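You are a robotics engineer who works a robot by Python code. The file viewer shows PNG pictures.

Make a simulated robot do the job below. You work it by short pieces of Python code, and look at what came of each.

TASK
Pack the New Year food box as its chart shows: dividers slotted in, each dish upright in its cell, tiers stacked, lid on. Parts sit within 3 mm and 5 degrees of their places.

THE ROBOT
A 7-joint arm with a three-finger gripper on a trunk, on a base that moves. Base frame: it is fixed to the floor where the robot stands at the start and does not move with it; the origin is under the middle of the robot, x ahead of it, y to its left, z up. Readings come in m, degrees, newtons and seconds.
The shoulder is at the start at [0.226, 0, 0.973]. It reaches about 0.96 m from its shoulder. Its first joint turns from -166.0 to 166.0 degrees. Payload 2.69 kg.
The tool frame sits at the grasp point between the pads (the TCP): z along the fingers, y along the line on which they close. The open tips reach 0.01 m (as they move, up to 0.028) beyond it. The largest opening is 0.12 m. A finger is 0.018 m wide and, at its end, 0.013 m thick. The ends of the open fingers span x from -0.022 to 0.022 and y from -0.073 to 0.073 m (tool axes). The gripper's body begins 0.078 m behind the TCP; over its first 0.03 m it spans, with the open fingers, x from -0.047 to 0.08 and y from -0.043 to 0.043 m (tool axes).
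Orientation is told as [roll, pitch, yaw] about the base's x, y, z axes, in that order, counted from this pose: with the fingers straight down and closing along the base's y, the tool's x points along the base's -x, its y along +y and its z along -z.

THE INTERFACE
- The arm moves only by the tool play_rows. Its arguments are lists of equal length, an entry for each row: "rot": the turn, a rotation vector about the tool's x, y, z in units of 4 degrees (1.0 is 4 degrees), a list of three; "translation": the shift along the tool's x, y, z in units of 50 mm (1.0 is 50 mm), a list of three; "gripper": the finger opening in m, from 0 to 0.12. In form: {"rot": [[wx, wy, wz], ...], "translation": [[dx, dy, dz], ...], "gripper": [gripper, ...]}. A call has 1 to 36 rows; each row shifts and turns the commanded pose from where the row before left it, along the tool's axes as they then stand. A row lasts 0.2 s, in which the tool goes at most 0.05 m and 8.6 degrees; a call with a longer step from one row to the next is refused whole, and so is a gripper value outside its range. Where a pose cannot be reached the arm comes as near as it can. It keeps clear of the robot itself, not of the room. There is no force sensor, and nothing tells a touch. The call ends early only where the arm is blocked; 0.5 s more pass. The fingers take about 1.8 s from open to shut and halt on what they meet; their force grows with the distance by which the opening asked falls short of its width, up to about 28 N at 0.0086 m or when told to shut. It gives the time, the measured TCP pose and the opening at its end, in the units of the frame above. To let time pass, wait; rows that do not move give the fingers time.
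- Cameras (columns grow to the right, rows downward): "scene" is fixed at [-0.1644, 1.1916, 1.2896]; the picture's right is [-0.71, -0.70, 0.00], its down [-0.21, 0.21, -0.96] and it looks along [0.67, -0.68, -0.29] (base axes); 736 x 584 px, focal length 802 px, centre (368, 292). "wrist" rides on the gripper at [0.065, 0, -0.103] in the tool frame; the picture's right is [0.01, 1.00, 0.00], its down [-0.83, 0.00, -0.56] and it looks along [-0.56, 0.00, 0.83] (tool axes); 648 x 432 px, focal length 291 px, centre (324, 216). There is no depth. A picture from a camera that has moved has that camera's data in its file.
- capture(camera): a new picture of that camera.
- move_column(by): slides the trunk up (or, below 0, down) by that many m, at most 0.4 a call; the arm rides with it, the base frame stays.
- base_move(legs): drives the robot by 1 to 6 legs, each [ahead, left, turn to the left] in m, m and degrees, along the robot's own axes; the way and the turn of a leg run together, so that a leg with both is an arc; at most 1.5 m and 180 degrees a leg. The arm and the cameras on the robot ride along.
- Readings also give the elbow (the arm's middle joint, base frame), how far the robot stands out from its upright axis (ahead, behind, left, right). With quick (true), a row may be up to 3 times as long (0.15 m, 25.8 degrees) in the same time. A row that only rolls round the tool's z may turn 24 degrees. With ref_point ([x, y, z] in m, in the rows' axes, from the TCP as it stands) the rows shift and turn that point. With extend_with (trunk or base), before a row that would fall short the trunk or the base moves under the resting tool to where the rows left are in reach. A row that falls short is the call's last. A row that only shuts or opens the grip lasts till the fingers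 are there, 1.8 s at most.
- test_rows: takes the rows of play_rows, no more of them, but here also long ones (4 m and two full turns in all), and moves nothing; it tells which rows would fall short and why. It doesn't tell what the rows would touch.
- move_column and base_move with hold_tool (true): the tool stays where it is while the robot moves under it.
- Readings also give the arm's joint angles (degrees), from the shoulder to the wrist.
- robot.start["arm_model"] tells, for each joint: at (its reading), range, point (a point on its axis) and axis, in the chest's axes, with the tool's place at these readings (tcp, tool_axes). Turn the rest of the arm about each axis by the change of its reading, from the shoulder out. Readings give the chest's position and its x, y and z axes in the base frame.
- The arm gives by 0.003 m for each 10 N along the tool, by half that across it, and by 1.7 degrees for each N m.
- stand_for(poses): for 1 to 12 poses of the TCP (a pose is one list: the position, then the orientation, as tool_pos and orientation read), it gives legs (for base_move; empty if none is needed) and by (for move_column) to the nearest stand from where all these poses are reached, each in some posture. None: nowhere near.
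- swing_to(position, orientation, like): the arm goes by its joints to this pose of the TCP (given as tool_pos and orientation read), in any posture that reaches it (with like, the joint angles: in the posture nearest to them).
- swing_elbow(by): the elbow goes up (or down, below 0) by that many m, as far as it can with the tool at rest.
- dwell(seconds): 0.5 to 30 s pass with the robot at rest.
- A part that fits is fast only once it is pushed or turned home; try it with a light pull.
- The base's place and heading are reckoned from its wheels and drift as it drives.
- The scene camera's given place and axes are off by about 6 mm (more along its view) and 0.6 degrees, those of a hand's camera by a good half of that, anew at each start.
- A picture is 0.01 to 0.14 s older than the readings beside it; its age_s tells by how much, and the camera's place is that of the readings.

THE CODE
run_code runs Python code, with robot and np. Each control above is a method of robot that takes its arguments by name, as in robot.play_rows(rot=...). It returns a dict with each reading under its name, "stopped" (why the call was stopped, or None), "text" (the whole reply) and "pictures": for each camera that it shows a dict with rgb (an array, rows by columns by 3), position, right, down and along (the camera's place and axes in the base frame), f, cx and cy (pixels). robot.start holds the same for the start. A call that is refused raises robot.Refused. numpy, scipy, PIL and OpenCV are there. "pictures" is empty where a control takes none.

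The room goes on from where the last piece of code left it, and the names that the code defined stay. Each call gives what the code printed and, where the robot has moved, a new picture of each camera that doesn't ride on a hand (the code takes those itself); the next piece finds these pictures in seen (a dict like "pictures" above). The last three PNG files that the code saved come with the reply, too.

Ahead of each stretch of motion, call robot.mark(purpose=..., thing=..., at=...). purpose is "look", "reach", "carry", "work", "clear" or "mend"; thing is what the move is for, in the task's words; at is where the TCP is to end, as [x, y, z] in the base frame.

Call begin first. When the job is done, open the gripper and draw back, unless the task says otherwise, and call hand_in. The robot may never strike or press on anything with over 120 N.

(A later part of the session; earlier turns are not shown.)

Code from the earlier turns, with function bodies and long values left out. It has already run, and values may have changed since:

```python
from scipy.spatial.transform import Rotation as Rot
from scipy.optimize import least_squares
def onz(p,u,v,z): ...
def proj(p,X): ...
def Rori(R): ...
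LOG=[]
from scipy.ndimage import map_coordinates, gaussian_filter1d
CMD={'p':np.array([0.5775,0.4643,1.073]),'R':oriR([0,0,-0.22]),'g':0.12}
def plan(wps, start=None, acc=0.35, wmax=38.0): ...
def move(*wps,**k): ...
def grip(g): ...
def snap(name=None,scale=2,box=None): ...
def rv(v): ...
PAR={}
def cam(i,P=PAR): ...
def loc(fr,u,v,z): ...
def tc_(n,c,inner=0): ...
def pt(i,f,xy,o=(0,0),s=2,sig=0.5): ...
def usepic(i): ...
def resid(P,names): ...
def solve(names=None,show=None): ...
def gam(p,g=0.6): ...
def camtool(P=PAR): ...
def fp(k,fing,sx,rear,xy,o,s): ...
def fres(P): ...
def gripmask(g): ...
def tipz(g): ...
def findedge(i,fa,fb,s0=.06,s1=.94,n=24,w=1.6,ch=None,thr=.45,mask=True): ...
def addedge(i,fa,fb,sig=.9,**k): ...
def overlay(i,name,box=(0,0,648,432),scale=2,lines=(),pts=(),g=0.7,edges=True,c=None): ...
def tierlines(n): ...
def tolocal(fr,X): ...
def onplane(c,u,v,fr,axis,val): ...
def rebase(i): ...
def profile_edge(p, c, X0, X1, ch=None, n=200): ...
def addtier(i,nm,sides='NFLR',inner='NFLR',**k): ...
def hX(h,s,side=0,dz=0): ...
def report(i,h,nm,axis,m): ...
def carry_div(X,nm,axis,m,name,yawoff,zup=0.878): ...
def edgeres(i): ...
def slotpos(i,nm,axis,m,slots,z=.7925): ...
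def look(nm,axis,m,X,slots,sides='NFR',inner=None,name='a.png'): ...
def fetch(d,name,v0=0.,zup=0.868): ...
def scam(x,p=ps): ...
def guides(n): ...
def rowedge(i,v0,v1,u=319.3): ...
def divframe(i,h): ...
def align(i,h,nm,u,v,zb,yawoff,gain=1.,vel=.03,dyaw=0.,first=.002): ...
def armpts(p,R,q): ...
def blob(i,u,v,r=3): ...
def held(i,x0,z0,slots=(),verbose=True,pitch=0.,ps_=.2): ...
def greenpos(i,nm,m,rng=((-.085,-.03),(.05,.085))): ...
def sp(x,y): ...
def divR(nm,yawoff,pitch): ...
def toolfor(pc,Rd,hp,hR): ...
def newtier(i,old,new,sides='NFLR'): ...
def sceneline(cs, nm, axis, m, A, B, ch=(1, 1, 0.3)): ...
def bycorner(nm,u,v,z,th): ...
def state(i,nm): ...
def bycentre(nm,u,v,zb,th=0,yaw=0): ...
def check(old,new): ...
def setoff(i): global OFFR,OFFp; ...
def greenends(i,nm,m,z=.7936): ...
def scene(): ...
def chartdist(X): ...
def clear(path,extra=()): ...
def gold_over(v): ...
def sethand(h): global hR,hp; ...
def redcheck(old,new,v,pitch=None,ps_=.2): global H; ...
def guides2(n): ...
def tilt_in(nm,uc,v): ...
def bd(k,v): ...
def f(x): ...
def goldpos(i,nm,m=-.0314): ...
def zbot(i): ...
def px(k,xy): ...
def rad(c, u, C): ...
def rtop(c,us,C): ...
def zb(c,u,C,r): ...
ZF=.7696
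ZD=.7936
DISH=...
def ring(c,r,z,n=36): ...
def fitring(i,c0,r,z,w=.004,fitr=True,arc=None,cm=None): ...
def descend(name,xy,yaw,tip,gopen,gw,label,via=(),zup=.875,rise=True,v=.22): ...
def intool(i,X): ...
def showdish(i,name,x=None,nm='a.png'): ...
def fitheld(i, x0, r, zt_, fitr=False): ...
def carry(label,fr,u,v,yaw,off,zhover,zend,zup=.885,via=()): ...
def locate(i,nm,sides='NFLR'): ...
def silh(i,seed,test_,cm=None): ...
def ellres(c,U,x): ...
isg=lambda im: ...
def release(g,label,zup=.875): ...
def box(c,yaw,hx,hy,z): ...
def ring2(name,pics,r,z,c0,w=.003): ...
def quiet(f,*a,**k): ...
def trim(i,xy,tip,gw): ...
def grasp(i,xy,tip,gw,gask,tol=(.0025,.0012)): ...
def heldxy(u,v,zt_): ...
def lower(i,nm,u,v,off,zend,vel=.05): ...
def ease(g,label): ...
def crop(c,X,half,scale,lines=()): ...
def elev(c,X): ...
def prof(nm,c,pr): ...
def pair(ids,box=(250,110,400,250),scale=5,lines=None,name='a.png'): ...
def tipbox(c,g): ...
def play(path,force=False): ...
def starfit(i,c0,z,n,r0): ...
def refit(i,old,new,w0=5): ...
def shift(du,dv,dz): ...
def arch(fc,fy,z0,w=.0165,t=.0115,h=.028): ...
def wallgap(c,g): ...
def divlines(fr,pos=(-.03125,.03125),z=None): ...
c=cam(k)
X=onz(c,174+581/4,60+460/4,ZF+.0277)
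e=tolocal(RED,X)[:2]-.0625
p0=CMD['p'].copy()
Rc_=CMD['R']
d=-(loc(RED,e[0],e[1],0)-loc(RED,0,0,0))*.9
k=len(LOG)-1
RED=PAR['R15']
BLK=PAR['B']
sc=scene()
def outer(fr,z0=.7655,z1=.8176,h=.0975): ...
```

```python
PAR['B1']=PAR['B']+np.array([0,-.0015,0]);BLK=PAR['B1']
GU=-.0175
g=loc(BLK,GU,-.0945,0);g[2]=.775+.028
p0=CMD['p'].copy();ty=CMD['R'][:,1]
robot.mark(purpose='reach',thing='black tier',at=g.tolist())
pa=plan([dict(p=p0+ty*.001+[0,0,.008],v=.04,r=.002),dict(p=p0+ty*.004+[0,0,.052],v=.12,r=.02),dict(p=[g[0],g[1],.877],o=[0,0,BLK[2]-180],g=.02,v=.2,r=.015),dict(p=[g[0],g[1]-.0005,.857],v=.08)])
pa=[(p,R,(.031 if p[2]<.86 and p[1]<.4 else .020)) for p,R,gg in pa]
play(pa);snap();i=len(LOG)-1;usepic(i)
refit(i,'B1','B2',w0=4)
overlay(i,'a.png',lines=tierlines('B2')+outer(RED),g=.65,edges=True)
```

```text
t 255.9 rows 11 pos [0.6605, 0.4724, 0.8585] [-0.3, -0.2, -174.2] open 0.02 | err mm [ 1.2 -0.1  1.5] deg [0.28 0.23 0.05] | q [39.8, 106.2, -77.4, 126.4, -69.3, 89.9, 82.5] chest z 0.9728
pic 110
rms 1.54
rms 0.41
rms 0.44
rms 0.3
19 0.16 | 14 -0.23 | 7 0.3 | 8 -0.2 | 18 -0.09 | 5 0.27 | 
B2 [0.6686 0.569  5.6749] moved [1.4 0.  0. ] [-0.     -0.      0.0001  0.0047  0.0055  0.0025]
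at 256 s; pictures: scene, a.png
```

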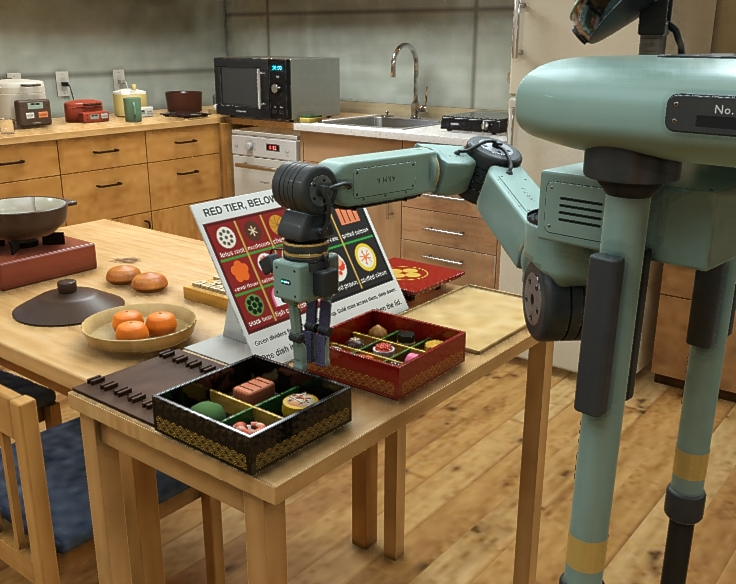

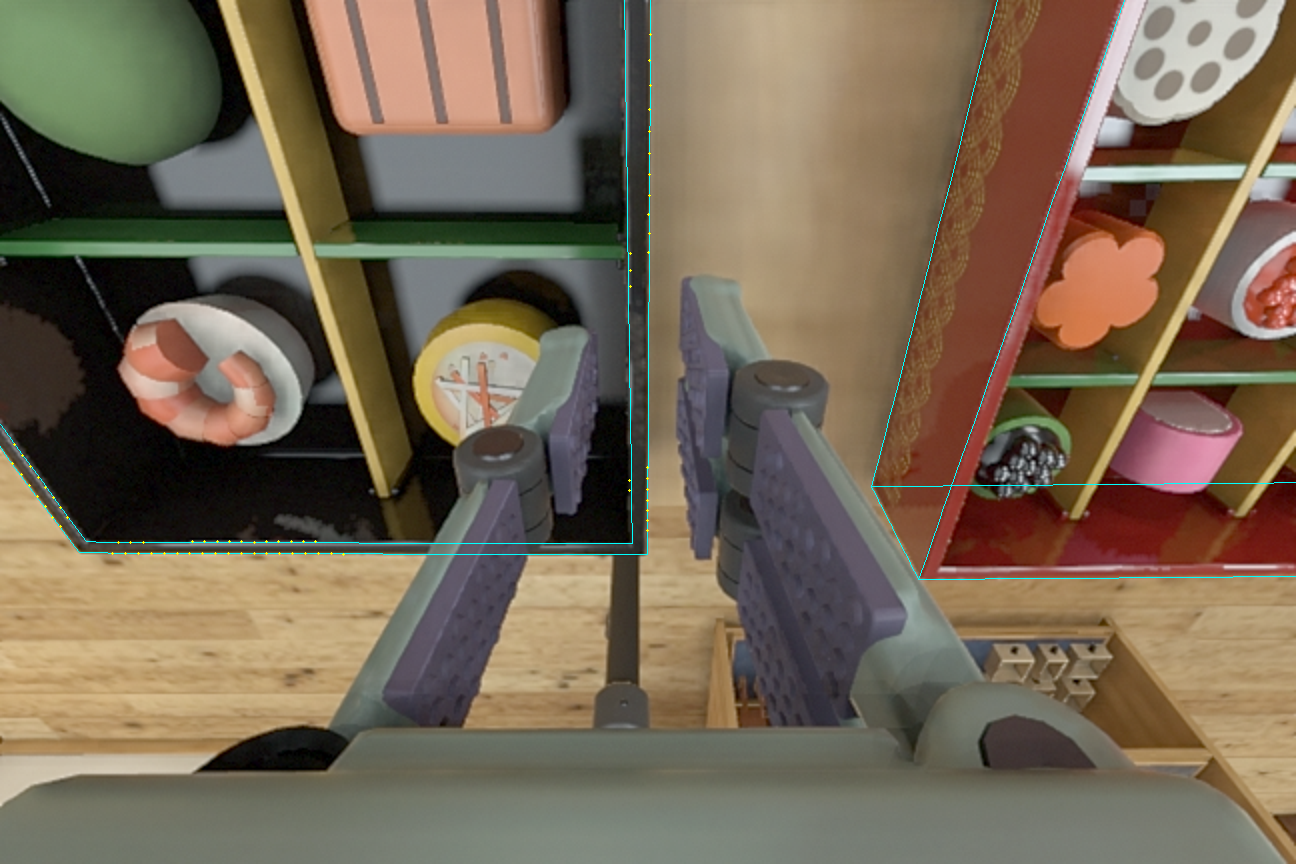

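```python
BLK=PAR['B2'];c=cam(i);print(tolocal(BLK,c['t'])*1000)
g=loc(BLK,GU,-.0945,0);g[2]=.8037;d=g-c['t'];print(d)
p=CMD['p']+d*[.8,.8,1]
move(dict(p=p+[0,0,.03],v=.06,r=.005),dict(p=p,v=.06))
snap();j=len(LOG)-1;usepic(j);refit(j,'B2','B3',w0=3);c=cam(j);print(tolocal(PAR['B3'],c['t'])*1000,Rori(c['R']))
overlay(j,'a.png',lines=tierlines('B3')+outer(RED),g=.65,edges=True)
```

```text
[-17.5418 -94.9368 858.1127]
[-0.      0.0004 -0.0544]
t 257.4 rows 6 pos [0.6602, 0.4728, 0.8056] [-0.3, -0.2, -174.3] open 0.02 | err mm [ 0.9 -0.1  3. ] deg [ 0.28  0.23 -0.05] | q [39.1, 103.2, -84.6, 128.9, -76.0, 85.5, 84.0] chest z 0.9728
pic 111
rms 0.26
rms 0.26
rms 0.26
rms 0.26
18 -0.02 | 13 0.03 | 22 -0.03 | 11 0.06 | 
B3 [0.6688 0.5686 5.6012] moved [ 0.2 -0.4  0. ] [-0.      0.      0.     -0.0066 -0.001   0.0013]
[-18.0152 -94.2761 804.7755] [  -0.3392   -0.2585 -174.2653]
at 257 s; pictures: scene, a.png
```

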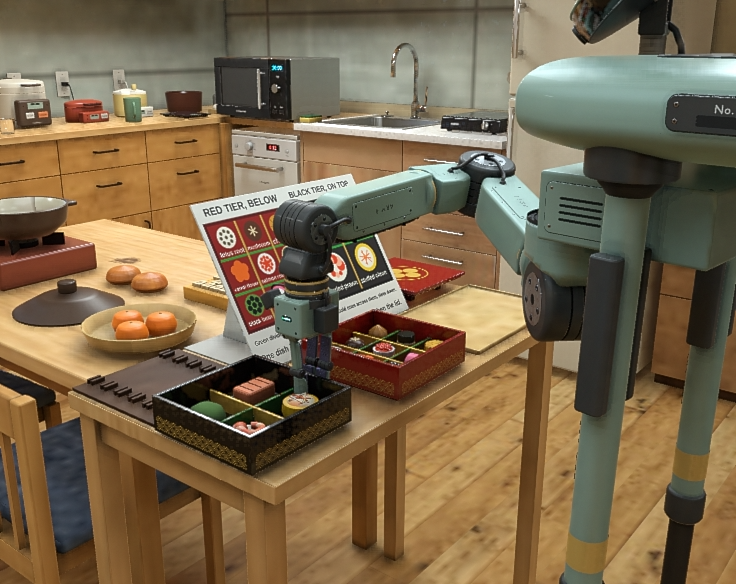

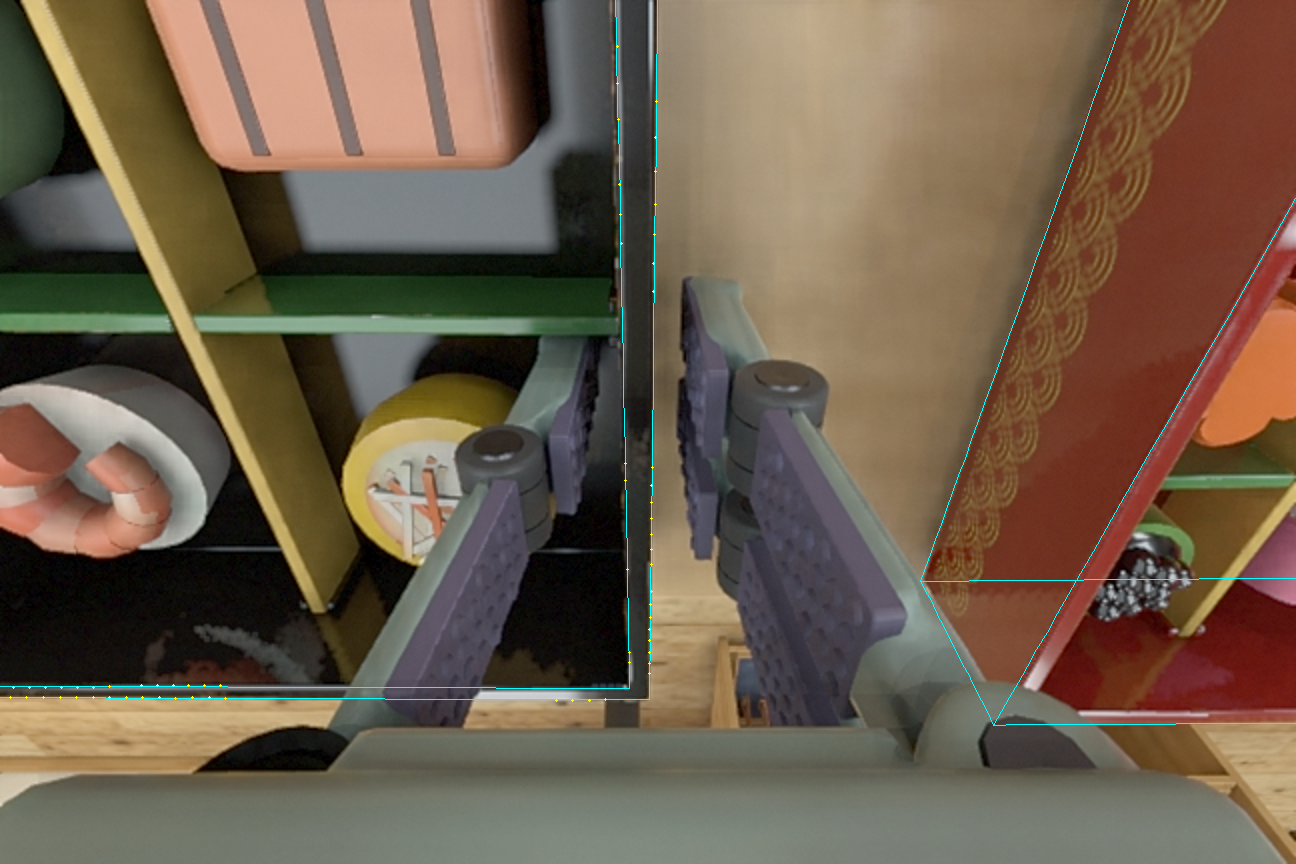

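```python
grip(0.0);snap();jref=len(LOG)-1;usepic(jref);refit(jref,'B3','B4',w0=3);BLK=PAR['B4'];c=cam(jref);print(tolocal(BLK,c['t'])*1000,Rori(c['R']))
screF=scene()
RB=rv([0,0,BLK[2]]);OB=np.array([BLK[0],BLK[1],0])
# tier frame in tool frame (tier z as base z when on the table)
TR0=c['R'].T@RB;Tt0=c['R'].T@(OB-c['t'])
tg=loc(RED,GU,-.0945,0)
robot.mark(purpose='carry',thing='black tier',at=[tg[0],tg[1],c['t'][2]+.052])
eu=RB[:,0]
move(dict(p=CMD['p']+[0,0,.02],R=rv(eu*1.5)@CMD['R'],v=.04))
snap();k=len(LOG)-1;usepic(k)
sc=scene();overlay(0,'a.png',box=(130,290,490,490),scale=4,c=sc,edges=False,g=.8)
overlay(k,'b.png',g=.65,edges=False)
```

```text
t 258.4 rows 1 pos [0.6602, 0.4727, 0.8056] [-0.3, -0.2, -174.3] open 0.0059 | err mm [ 0.9 -0.2  3. ] deg [ 0.28  0.23 -0.05] | q [39.1, 103.2, -84.6, 128.9, -76.0, 85.5, 84.0] chest z 0.9728
pic 112
rms 0.17
rms 0.18
rms 0.17
rms 0.18
16 0.18 | 12 -0.24 | 12 -0.11 | 12 0.11 | 
B4 [0.669  0.569  5.5946] moved [0.2 0.4 0. ] [-0.     -0.      0.      0.0028 -0.004   0.0003]
[-18.2854 -94.7563 804.7583] [  -0.3491   -0.2497 -174.2891]
t 259.7 rows 4 pos [0.6606, 0.4726, 0.8244] [-1.5, -0.1, -174.3] open 0.0059 | err mm [ 1.3 -0.3  1.8] deg [-0.01  0.1  -0.05] | q [40.4, 104.1, -81.6, 128.5, -73.6, 86.3, 83.0] chest z 0.9727
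pic 113
at 260 s; pictures: scene, a.png, b.png
```

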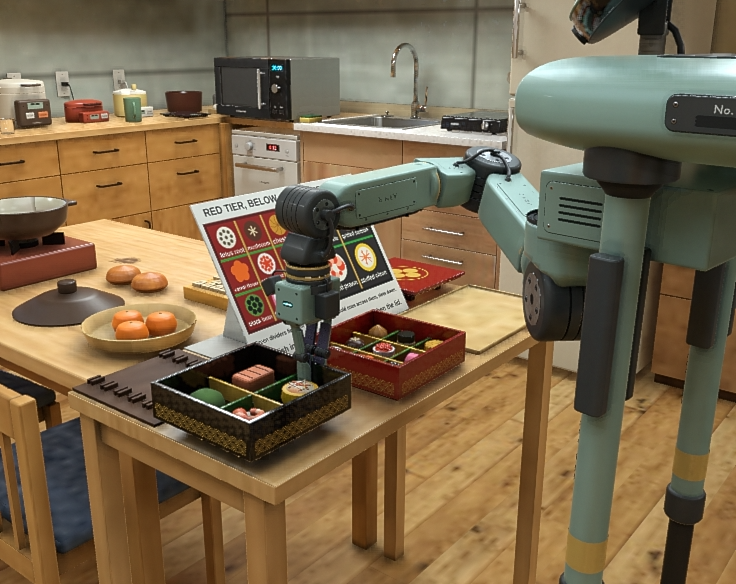

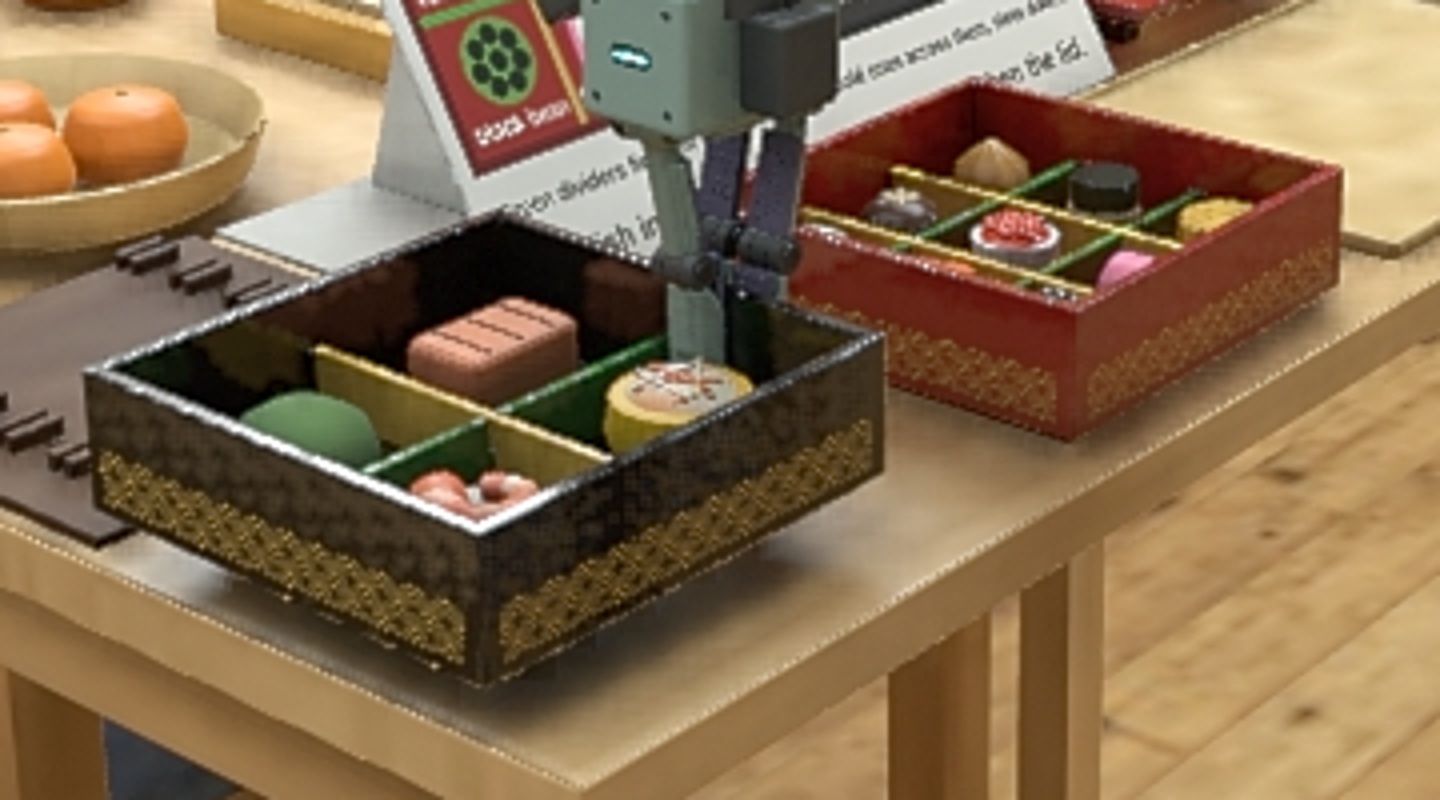

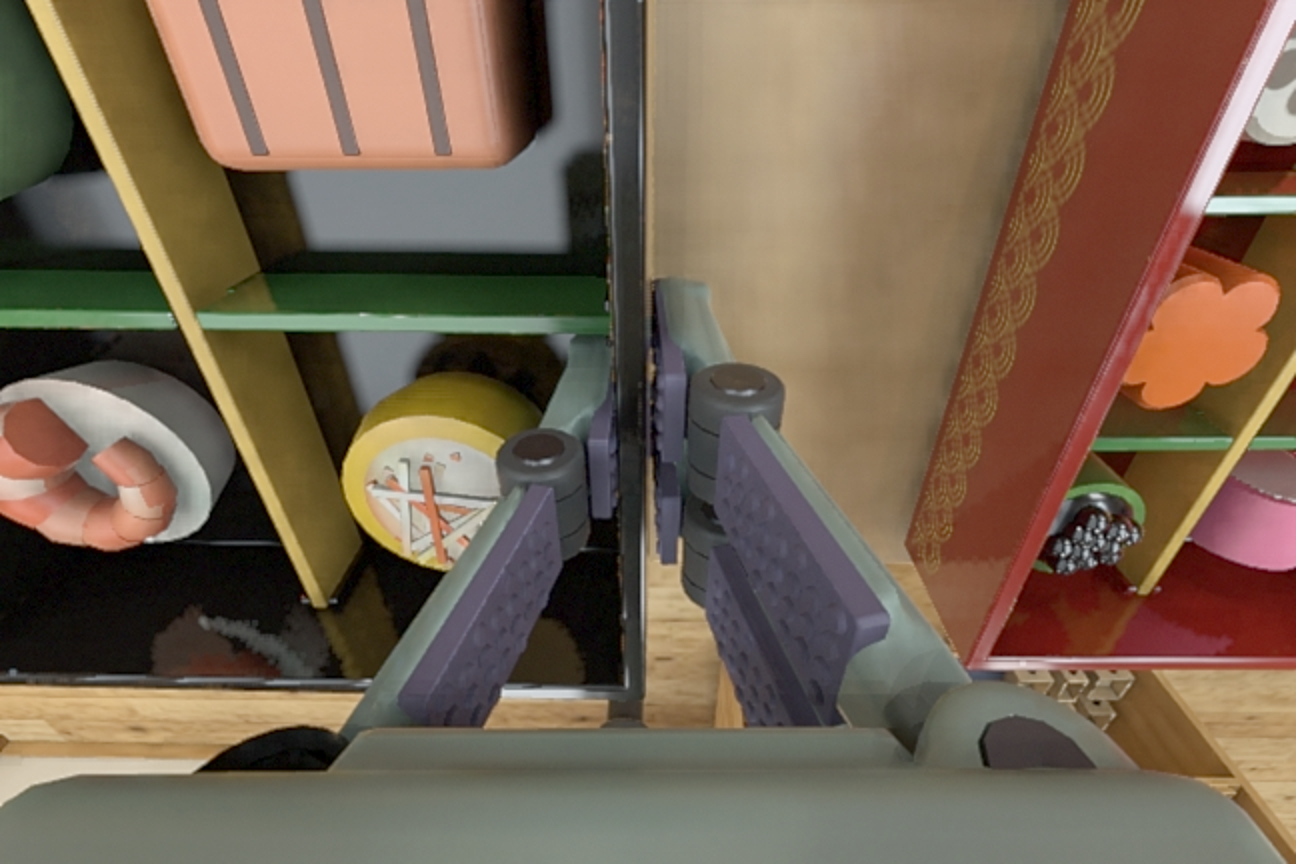

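```python
def profiles(im,U,N,w=6,step=.25):
    s=np.arange(-w,w+1e-9,step);P=U[:,None,:]+s[None,:,None]*N[:,None,:]
    pr=np.stack([map_coordinates(im[...,q],[P[...,1]-.5,P[...,0]-.5],order=1,mode='nearest') for q in range(3)],-1)
    return s,gaussian_filter1d(pr,.7/step,axis=1,order=1,mode='nearest')
def samp(lines,n=30):
    X=[];D=[];I=[]
    for q,(A,B) in enumerate(lines):
        A=np.array(A,float);B=np.array(B,float)
        for f in np.linspace(.02,.98,n): X.append(A+(B-A)*f);D.append((B-A)/np.linalg.norm(B-A));I.append(q)
    return np.array(X),np.array(D),np.array(I)
def pn(c,X,D):
    U=proj(c,X);V=proj(c,X+D*.001)-U;V/=np.linalg.norm(V,axis=1)[:,None];return U,np.c_[-V[:,1],V[:,0]]
def edgefit(views,lines,Rm,tm,sig=(.003,3.),ws=(8,4,2,1.5),n=30,minm=1.0):
    # views: (cam, mask, bias or None, use-lines); object pose X_w=Rm@X+tm ; returns R,t
    X,D,I=samp(lines,n);cen=X.mean(0);x=np.zeros(6)
    def pose(x): R=rv(x[3:])@Rm;return R,Rm@cen+tm+x[:3]-R@cen
    for w in ws:
        R,t=pose(x);obs=[]
        for c,mk,bias,use,sg in views:
            Xw=X@R.T+t;U,N=pn(c,Xw,D@R.T);hh,ww=c['rgb'].shape[:2]
            ok=(U[:,0]>3)&(U[:,0]<ww-3)&(U[:,1]>3)&(U[:,1]<hh-3)&((Xw-c['position'])@c['along']>.02)&np.isin(I,use)
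            if mk is not None: ok&=mk[np.clip(U[:,1],0,hh-1).astype(int),np.clip(U[:,0],0,ww-1).astype(int)]==0
            im=255*(np.asarray(c['rgb'])/255.)**.6
            s,g=profiles(im,U,N,w+.5);m=np.linalg.norm(g,axis=2)
            if bias is not None: m=np.maximum((g*bias[1][:,None,:]).sum(2),0);ok&=bias[2]
            a=m.argmax(1);ok&=(m.max(1)>minm)&(np.abs(s[a])<=w)
            off=s[a]-(bias[0] if bias is not None else 0)
            obs.append((c,ok,U+N*off[:,None],N,sg))
        def res(x):
            R,t=pose(x);return np.r_[np.concatenate([((proj(c,X[ok]@R.T+t)-Q[ok])*N[ok]).sum(1)/sg for c,ok,Q,N,sg in obs]),x[:3]/sig[0],x[3:]/sig[1]]
        so=least_squares(res,x,loss='cauchy',x_scale=[.001]*3+[.3]*3);x=so.x
    cov=np.linalg.inv(so.jac.T@so.jac);print('n',[int(o[1].sum()) for o in obs],'inl',int((np.abs(so.fun[:-6])<1.5).sum()),'dx',(x[:3]*1000).round(1),x[3:].round(2),'sd',(np.sqrt(np.diag(cov))*[1000,1000,1000,1,1,1]).round(2))
    return pose(x)
def mkbias(c,lines,R,t,w=2,n=30,minm=1.0):
    X,D,I=samp(lines,n);U,N=pn(c,X@R.T+t,D@R.T);im=255*(np.asarray(c['rgb'])/255.)**.6
    s,g=profiles(im,U,N,w);m=np.linalg.norm(g,axis=2);a=m.argmax(1);gd=g[np.arange(len(a)),a];gd/=np.linalg.norm(gd,axis=1)[:,None]+1e-9
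    return s[a],gd,(m.max(1)>minm)&(np.abs(s[a])<w)
ZR=.8176;Z0=.7655;ho=.0975;hi=.0915
def sq(h,z): P=[[-h,-h,z],[-h,h,z],[h,h,z],[h,-h,z]];return [(P[q],P[(q+1)%4]) for q in range(4)]   # N,L,F,R
TL=sq(ho,ZR)+sq(hi,ZR)+sq(ho,Z0)+[([a*ho,b*ho,Z0],[a*ho,b*ho,ZR]) for a,b in((-1,-1),(-1,1),(1,1),(1,-1))]+[([s,-.088,ZD],[s,.088,ZD]) for s in(-.002,.002)]+[([-.088,s,ZD],[.088,s,ZD]) for s in(-.002,.002)]
def tolines(lines,R,t): return [(R@np.array(A)+t,R@np.array(B)+t) for A,B in lines]
MKC=gripmask(.006)
ct=camtool();ct['rgb']=LOG[jref]['rgb'];BW=mkbias(ct,TL,TR0,Tt0)
USEW=[0,3,4,7,16,17,18,19]
def inhand(k,R=TR0,t=Tt0,ws=(8,4,2,1.5)):
    ct=camtool();ct['rgb']=LOG[k]['rgb'];return edgefit([(ct,MKC,BW,USEW,.4)],TL,R,t,ws=ws)
TR1,Tt1=inhand(k)
def blackpose(k,R,t):
    c=cam(k);Rw=c['R']@R;tw=c['t']+c['R']@t;cen=Rw@[0,0,Z0]+tw
    print('wall-bottom centre',cen.round(4),'rpy',Rot.from_matrix(Rw).as_euler('ZYX',degrees=True)[::-1].round(2));return Rw,tw
Rw,tw=blackpose(k,TR1,Tt1)
overlay(k,'b.png',lines=tolines([TL[q] for q in USEW],Rw,tw),g=.65,edges=False)
overlay(0,'a.png',box=(130,290,490,490),scale=4,c=sc,lines=tolines(TL[:4]+TL[8:16],Rw,tw),edges=False,g=.8)
```

```text
n [127] inl 109 dx [-0.3 -0.2  1.8] [-1.31  0.13 -0.05] sd [0.07 0.07 0.09 0.1  0.05 0.04]
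wall-bottom centre [0.6696 0.5687 0.7855] rpy [-0.18 -0.3   5.58]
at 260 s; pictures: b.png, a.png
```

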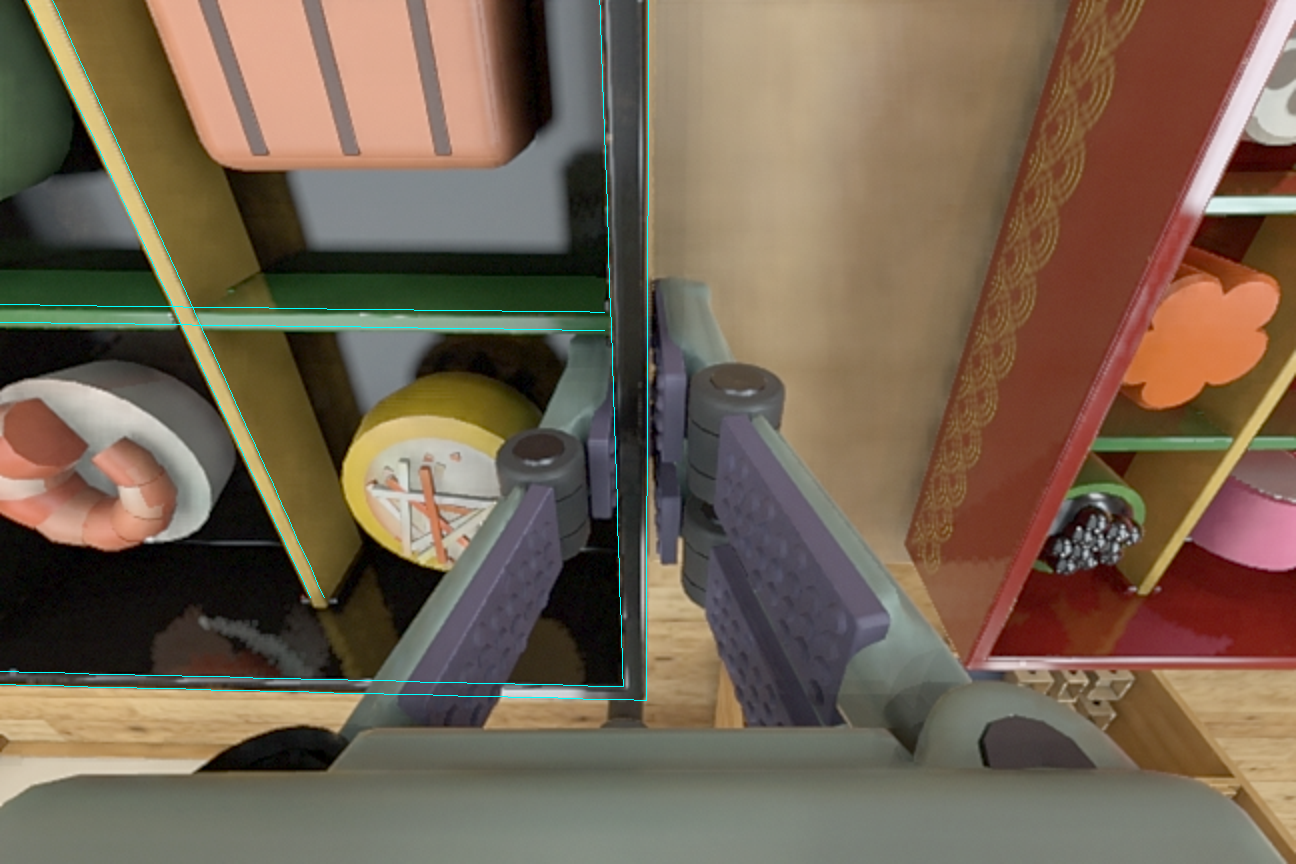

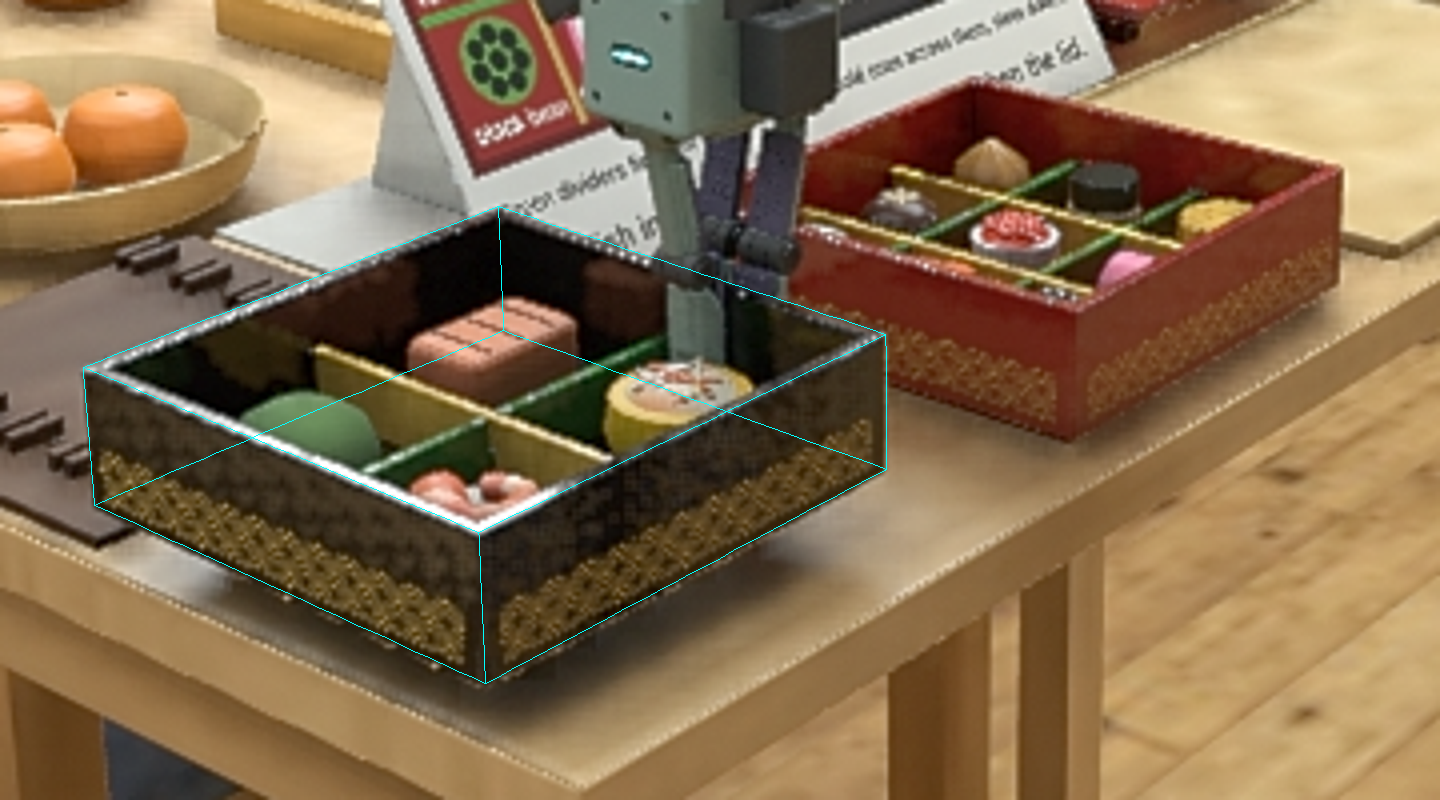

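```python
res=[]
for n in(110,111,112,113):
    c=cam(n);mk=gripmask(LOG[n]['open']).copy();mk[:,:400]=1
    Rr,tr=rv([0,0,6.7]),np.array([.687,.280,0])
    X,D,I=samp(TL,40);x=np.array([.687,.280,6.7,0])
    for w in(3,2,1.3):
        R=rv([0,0,x[2]]);t=np.array([x[0],x[1],x[3]]);U,N=pn(c,X@R.T+t,D@R.T)
        ok=(U[:,0]>3)&(U[:,0]<645)&(U[:,1]>3)&(U[:,1]<360)&np.isin(I,[0,1,4,5,9,13]);ok&=mk[np.clip(U[:,1],0,431).astype(int),np.clip(U[:,0],0,647).astype(int)]==0
        s,g=profiles(255*(np.asarray(c['rgb'])/255.)**.6,U,N,w+.5);m=np.linalg.norm(g,axis=2);a=m.argmax(1);ok&=(m.max(1)>1)&(np.abs(s[a])<=w);Q=U+N*s[a][:,None]
        so=least_squares(lambda x:np.r_[((proj(c,X[ok]@rv([0,0,x[2]]).T+[x[0],x[1],x[3]])-Q[ok])*N[ok]).sum(1)/.4,x[3]/.0004],x,loss='cauchy',x_scale=[.001,.001,.2,.001]);x=so.x
    print(n,x.round(4),ok.sum());res.append(x)
res=np.array(res);print(res.mean(0))
for nm,fr in(('black',BLK),('red',res.mean(0))):
    R,t=edgefit([(screF,None,None,[0,1,2,3,8,9,12,13,14],.4)],TL,rv([0,0,fr[2]]),np.array([fr[0],fr[1],0]),sig=(.002,.5),ws=(2,1.5,1.2))
```

```text
110 [ 0.6868  0.2799  7.1045 -0.0008] 115
111 [ 0.7199  0.2835  7.0082 -0.0005] 76
112 [ 0.7324  0.285   7.016  -0.0007] 91
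113 [ 0.6876  0.2806  6.9738 -0.0003] 102
[ 0.7067  0.2823  7.0256 -0.0006]
n [258] inl 234 dx [ 1.3 -0.  -1.2] [-0.08 -0.29 -0.13] sd [0.48 0.37 0.31 0.07 0.06 0.06]
n [192] inl 114 dx [-8.2 11.7  4.6] [0.18 0.39 0.61] sd [1.16 1.23 0.66 0.09 0.13 0.19]
at 260 s; pictures: none, as the robot has not moved
```

```python
RED=np.array([.6871,.2802,6.98]);RR=rv([0,0,RED[2]]);eu=RR[:,0];ev=RR[:,1]
def toolfor(Rw,pt_obj,pt_w,TR,Tt):
    # tool pose that puts the held object at orientation Rw with its point pt_obj at pt_w
    R=Rw@TR.T;return np.array(pt_w)-R@(TR@np.array(pt_obj)+Tt),R
def cmdfor(k,t,R,gain=1.):
    c=cam(k);return CMD['p']+(t-c['t'])*gain,R@c['R'].T@CMD['R']
C0=np.array([RED[0],RED[1],ZR])
t,R=toolfor(RR,[0,0,Z0],C0+ev*.032+[0,0,.0205],TR1,Tt1)
p,Rc_=cmdfor(k,t,R)
p0=CMD['p'].copy()
move(dict(p=[p0[0],p0[1]-.005,p[2]+.006],v=.08,r=.03),dict(p=p,R=Rc_,v=.12),acc=.22)
snap();k=len(LOG)-1;usepic(k)
TR2,Tt2=inhand(k,TR1,Tt1,ws=(4,2,1.5));Rw,tw=blackpose(k,TR2,Tt2)
overlay(k,'b.png',lines=tolines([TL[q] for q in USEW],Rw,tw)+tolines([TL[3],TL[7]],RR,np.array([RED[0],RED[1],0]))+[(A,B) for A,B in divlines(RED)[::2]],g=.65,edges=False)
sc=scene();overlay(0,'a.png',box=(240,240,500,420),scale=5,c=sc,lines=tolines(TL[:4]+TL[8:16],Rw,tw)+outer(RED),edges=False,g=.8)
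```

```text
t 263.3 rows 16 pos [0.6751, 0.2155, 0.8759] [-1.8, -0.3, -173.1] open 0.0059 | err mm [-0.4 -0.3  1. ] deg [ 0.11  0.02 -0.25] | q [81.3, 100.2, -72.4, 127.2, -69.5, 96.4, 41.9] chest z 0.9792
pic 114
n [124] inl 108 dx [-0.1 -0.2  0.4] [ 0.22 -0.03  0.11] sd [0.06 0.06 0.08 0.09 0.05 0.04]
wall-bottom centre [0.6816 0.3126 0.8373] rpy [ 0.45 -0.02  6.63]
at 263 s; pictures: scene, b.png, a.png
```

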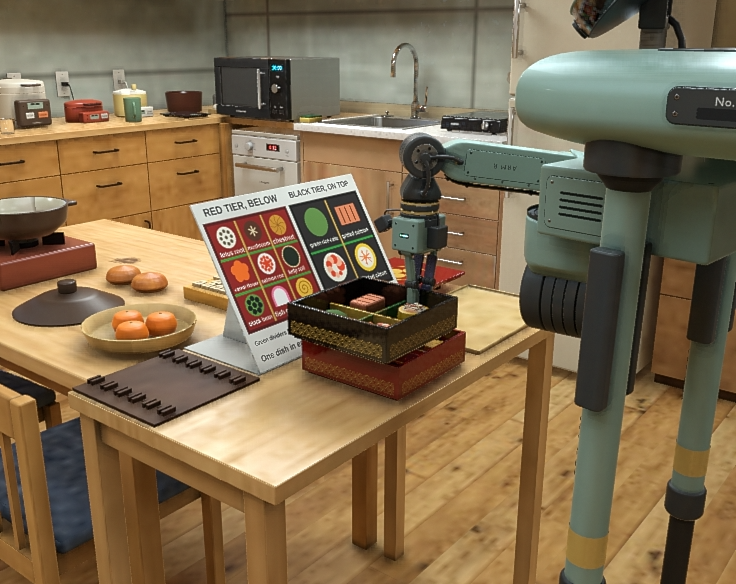

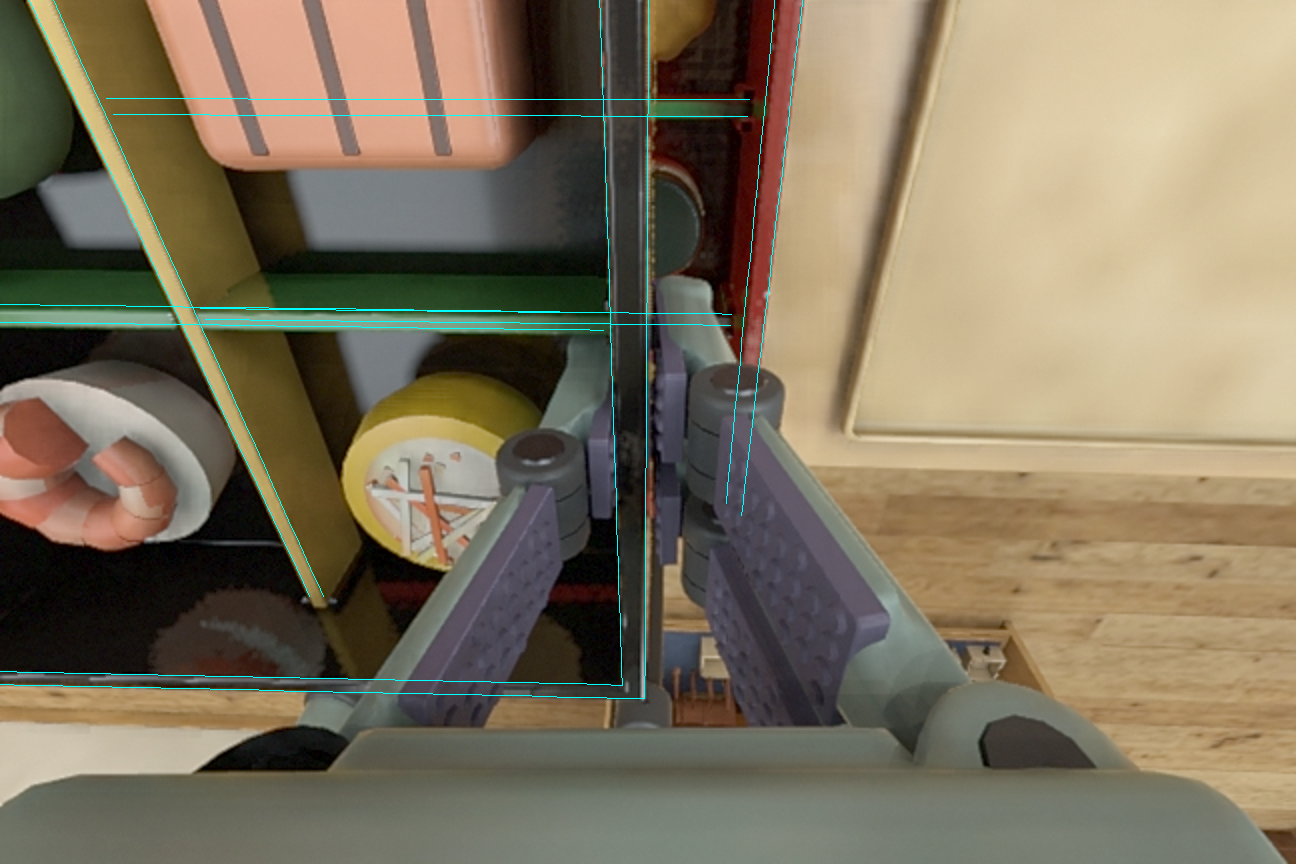

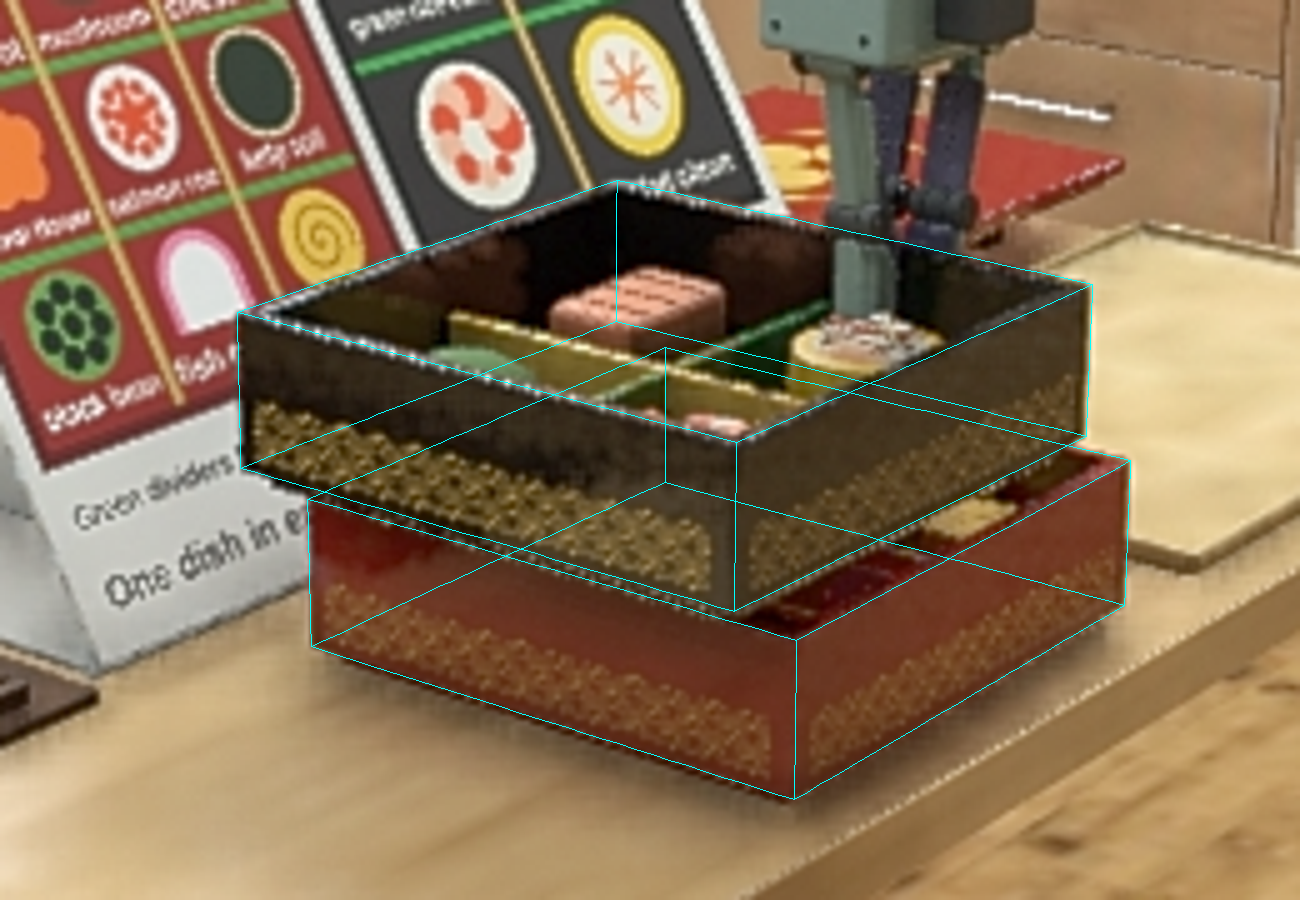

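```python
def fitred(n,use,x0,mk,fix_u=False):
    c=cam(n);X,D,I=samp(TL,60);x=np.r_[x0,0]
    for w in(3,2,1.3):
        R=rv([0,0,x[2]]);t=np.array([x[0],x[1],x[3]]);U,N=pn(c,X@R.T+t,D@R.T)
        ok=(U[:,0]>3)&(U[:,0]<645)&(U[:,1]>3)&(U[:,1]<360)&np.isin(I,use);ok&=mk[np.clip(U[:,1],0,431).astype(int),np.clip(U[:,0],0,647).astype(int)]==0
        s,g=profiles(255*(np.asarray(c['rgb'])/255.)**.6,U,N,w+.5);m=np.linalg.norm(g,axis=2);a=m.argmax(1);ok&=(m.max(1)>1)&(np.abs(s[a])<=w);Q=U+N*s[a][:,None]
        so=least_squares(lambda x:np.r_[((proj(c,X[ok]@rv([0,0,x[2]]).T+[x[0],x[1],x[3]])-Q[ok])*N[ok]).sum(1)/.4,x[3]/.0003,(x[0]-x0[0])/.0003],x,loss='cauchy',x_scale=[.001,.001,.2,.001]);x=so.x
    print(n,x.round(4),ok.sum());return x
mk=np.zeros((432,648),np.uint8);mk[178:]=1
x=fitred(k,[3,7],RED,mk)
RED=np.array([RED[0],x[1],(x[2]+6.98)/2]);RR=rv([0,0,RED[2]]);eu=RR[:,0];ev=RR[:,1];C0=np.array([RED[0],RED[1],ZR])
FLc=np.array([.090,.090,.760]);Rt=rv(-1.5*eu+1.5*ev)@RR
Aw=C0+eu*.0875+ev*.0875+[0,0,-.003]
pA,RA=cmdfor(k,*toolfor(Rt,FLc,Aw,TR2,Tt2));kA=k
robot.mark(purpose='carry',thing='black tier',at=toolfor(RR,[0,0,Z0],C0,TR2,Tt2)[0].tolist())
move(dict(p=pA+[0,0,.010],R=RA,v=.05,r=.006),dict(p=pA,v=.02),acc=.2)
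snap();k=len(LOG)-1;usepic(k)
TR3,Tt3=inhand(k,TR2,Tt2,ws=(4,2,1.5));Rw,tw=blackpose(k,TR3,Tt3)
def footreport(Rw,tw):
    for nm,(a,b) in dict(FL=(1,1),FR=(1,-1),NL=(-1,1),NR=(-1,-1)).items():
        q=RR.T@(Rw@[a*.09,b*.09,.760]+tw-C0)-[a*.09,b*.09,0];print(nm,(q*1000).round(1),end=' ')
    print()
footreport(Rw,tw)
sc=scene();overlay(0,'a.png',box=(240,240,500,420),scale=5,c=sc,edges=False,g=.7)
```

```text
114 [ 0.6871  0.275   6.8832 -0.0255] 64
t 265.2 rows 7 pos [0.6826, 0.1765, 0.8668] [-0.2, -1.6, -172.5] open 0.0059 | err mm [ 2.2 -0.6  0.6] deg [ 0.48 -0.17  0.07] | q [84.4, 102.7, -76.6, 124.4, -70.9, 94.6, 34.5] chest z 0.9827
pic 115
n [121] inl 106 dx [-0. -0. -0.] [0.07 0.08 0.02] sd [0.06 0.06 0.08 0.08 0.04 0.04]
wall-bottom centre [0.6873 0.2721 0.825 ] rpy [-1.17  1.16  7.27]
FL [-0.9 -2.5 -1.7] FR [ 0.2 -2.5  1.9] NL [-0.8 -3.5  1.9] NR [ 0.3 -3.5  5.6]
at 265 s; pictures: scene, a.png
```

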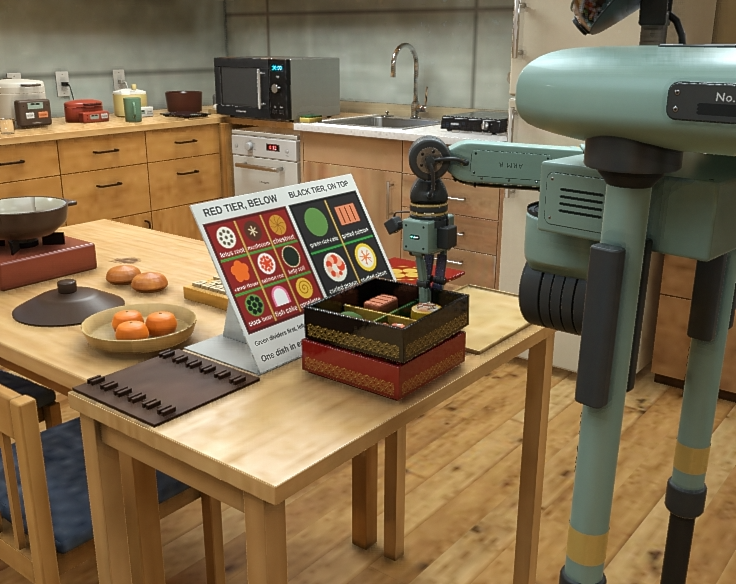

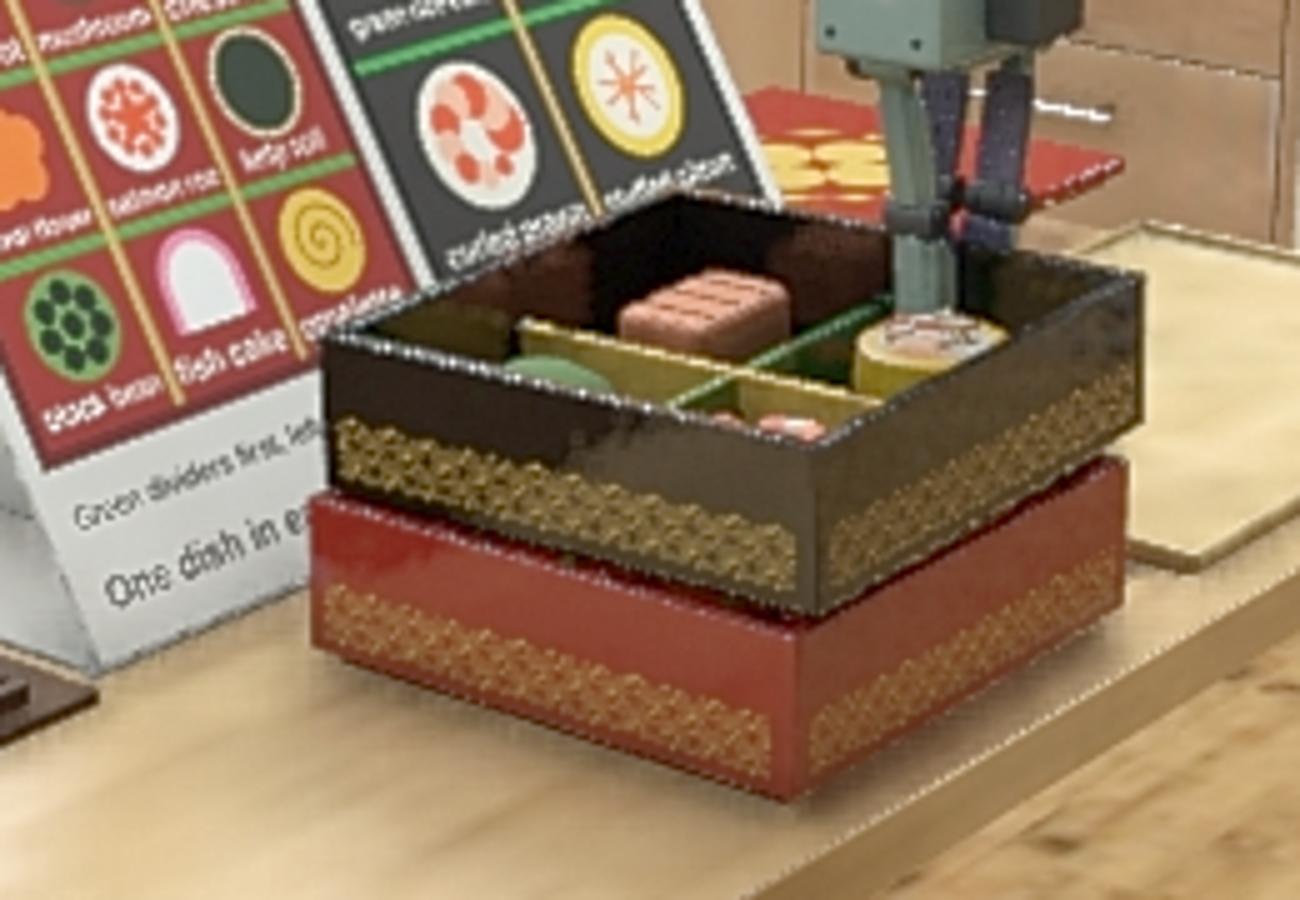

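```python
def fitred(n,use,x0,mk):
    c=cam(n);X,D,I=samp(TL,60);x=np.array([0.,x0[2]]);e=rv([0,0,x0[2]])[:,1];O=np.array([x0[0],x0[1],0])
    for w in(3,2,1.3):
        R=rv([0,0,x[1]]);U,N=pn(c,X@R.T+O+e*x[0],D@R.T)
        ok=(U[:,0]>3)&(U[:,0]<645)&(U[:,1]>3)&(U[:,1]<360)&np.isin(I,use);ok&=mk[np.clip(U[:,1],0,431).astype(int),np.clip(U[:,0],0,647).astype(int)]==0
        s,g=profiles(255*(np.asarray(c['rgb'])/255.)**.6,U,N,w+.5);m=np.linalg.norm(g,axis=2);a=m.argmax(1);ok&=(m.max(1)>1)&(np.abs(s[a])<=w);Q=U+N*s[a][:,None]
        so=least_squares(lambda x:((proj(c,X[ok]@rv([0,0,x[1]]).T+O+e*x[0])-Q[ok])*N[ok]).sum(1)/.4,x,loss='cauchy',x_scale=[.001,.2]);x=so.x
    print(n,x.round(4),ok.sum(),[round(float(np.median(so.fun[I[ok]==q])),2) for q in use]);return np.r_[(O+e*x[0])[:2],x[1]]
RED=np.array([.6871,.2802,6.98])
x=fitred(114,[3,7],RED,mk);print(x)
RR=rv([0,0,RED[2]]);eu=RR[:,0];ev=RR[:,1];C0=np.array([RED[0],RED[1],ZR])
footreport(Rw,tw)
overlay(0,'a.png',box=(240,240,500,420),scale=5,c=sc,lines=tolines(TL[:4]+TL[8:10]+TL[12:15],Rw,tw)+tolines(TL[:2]+TL[8:10]+TL[12:15],RR,C0*[1,1,0]),edges=False,g=.7)
```

```text
114 [-0.001  7.065] 56 [-2.43, 0.76]
[0.6872 0.2792 7.065 ]
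FL [-1.4 -7.7 -1.7] FR [-0.5 -7.7  1.9] NL [-1.4 -8.6  1.9] NR [-0.4 -8.6  5.6]
at 265 s; pictures: a.png
```

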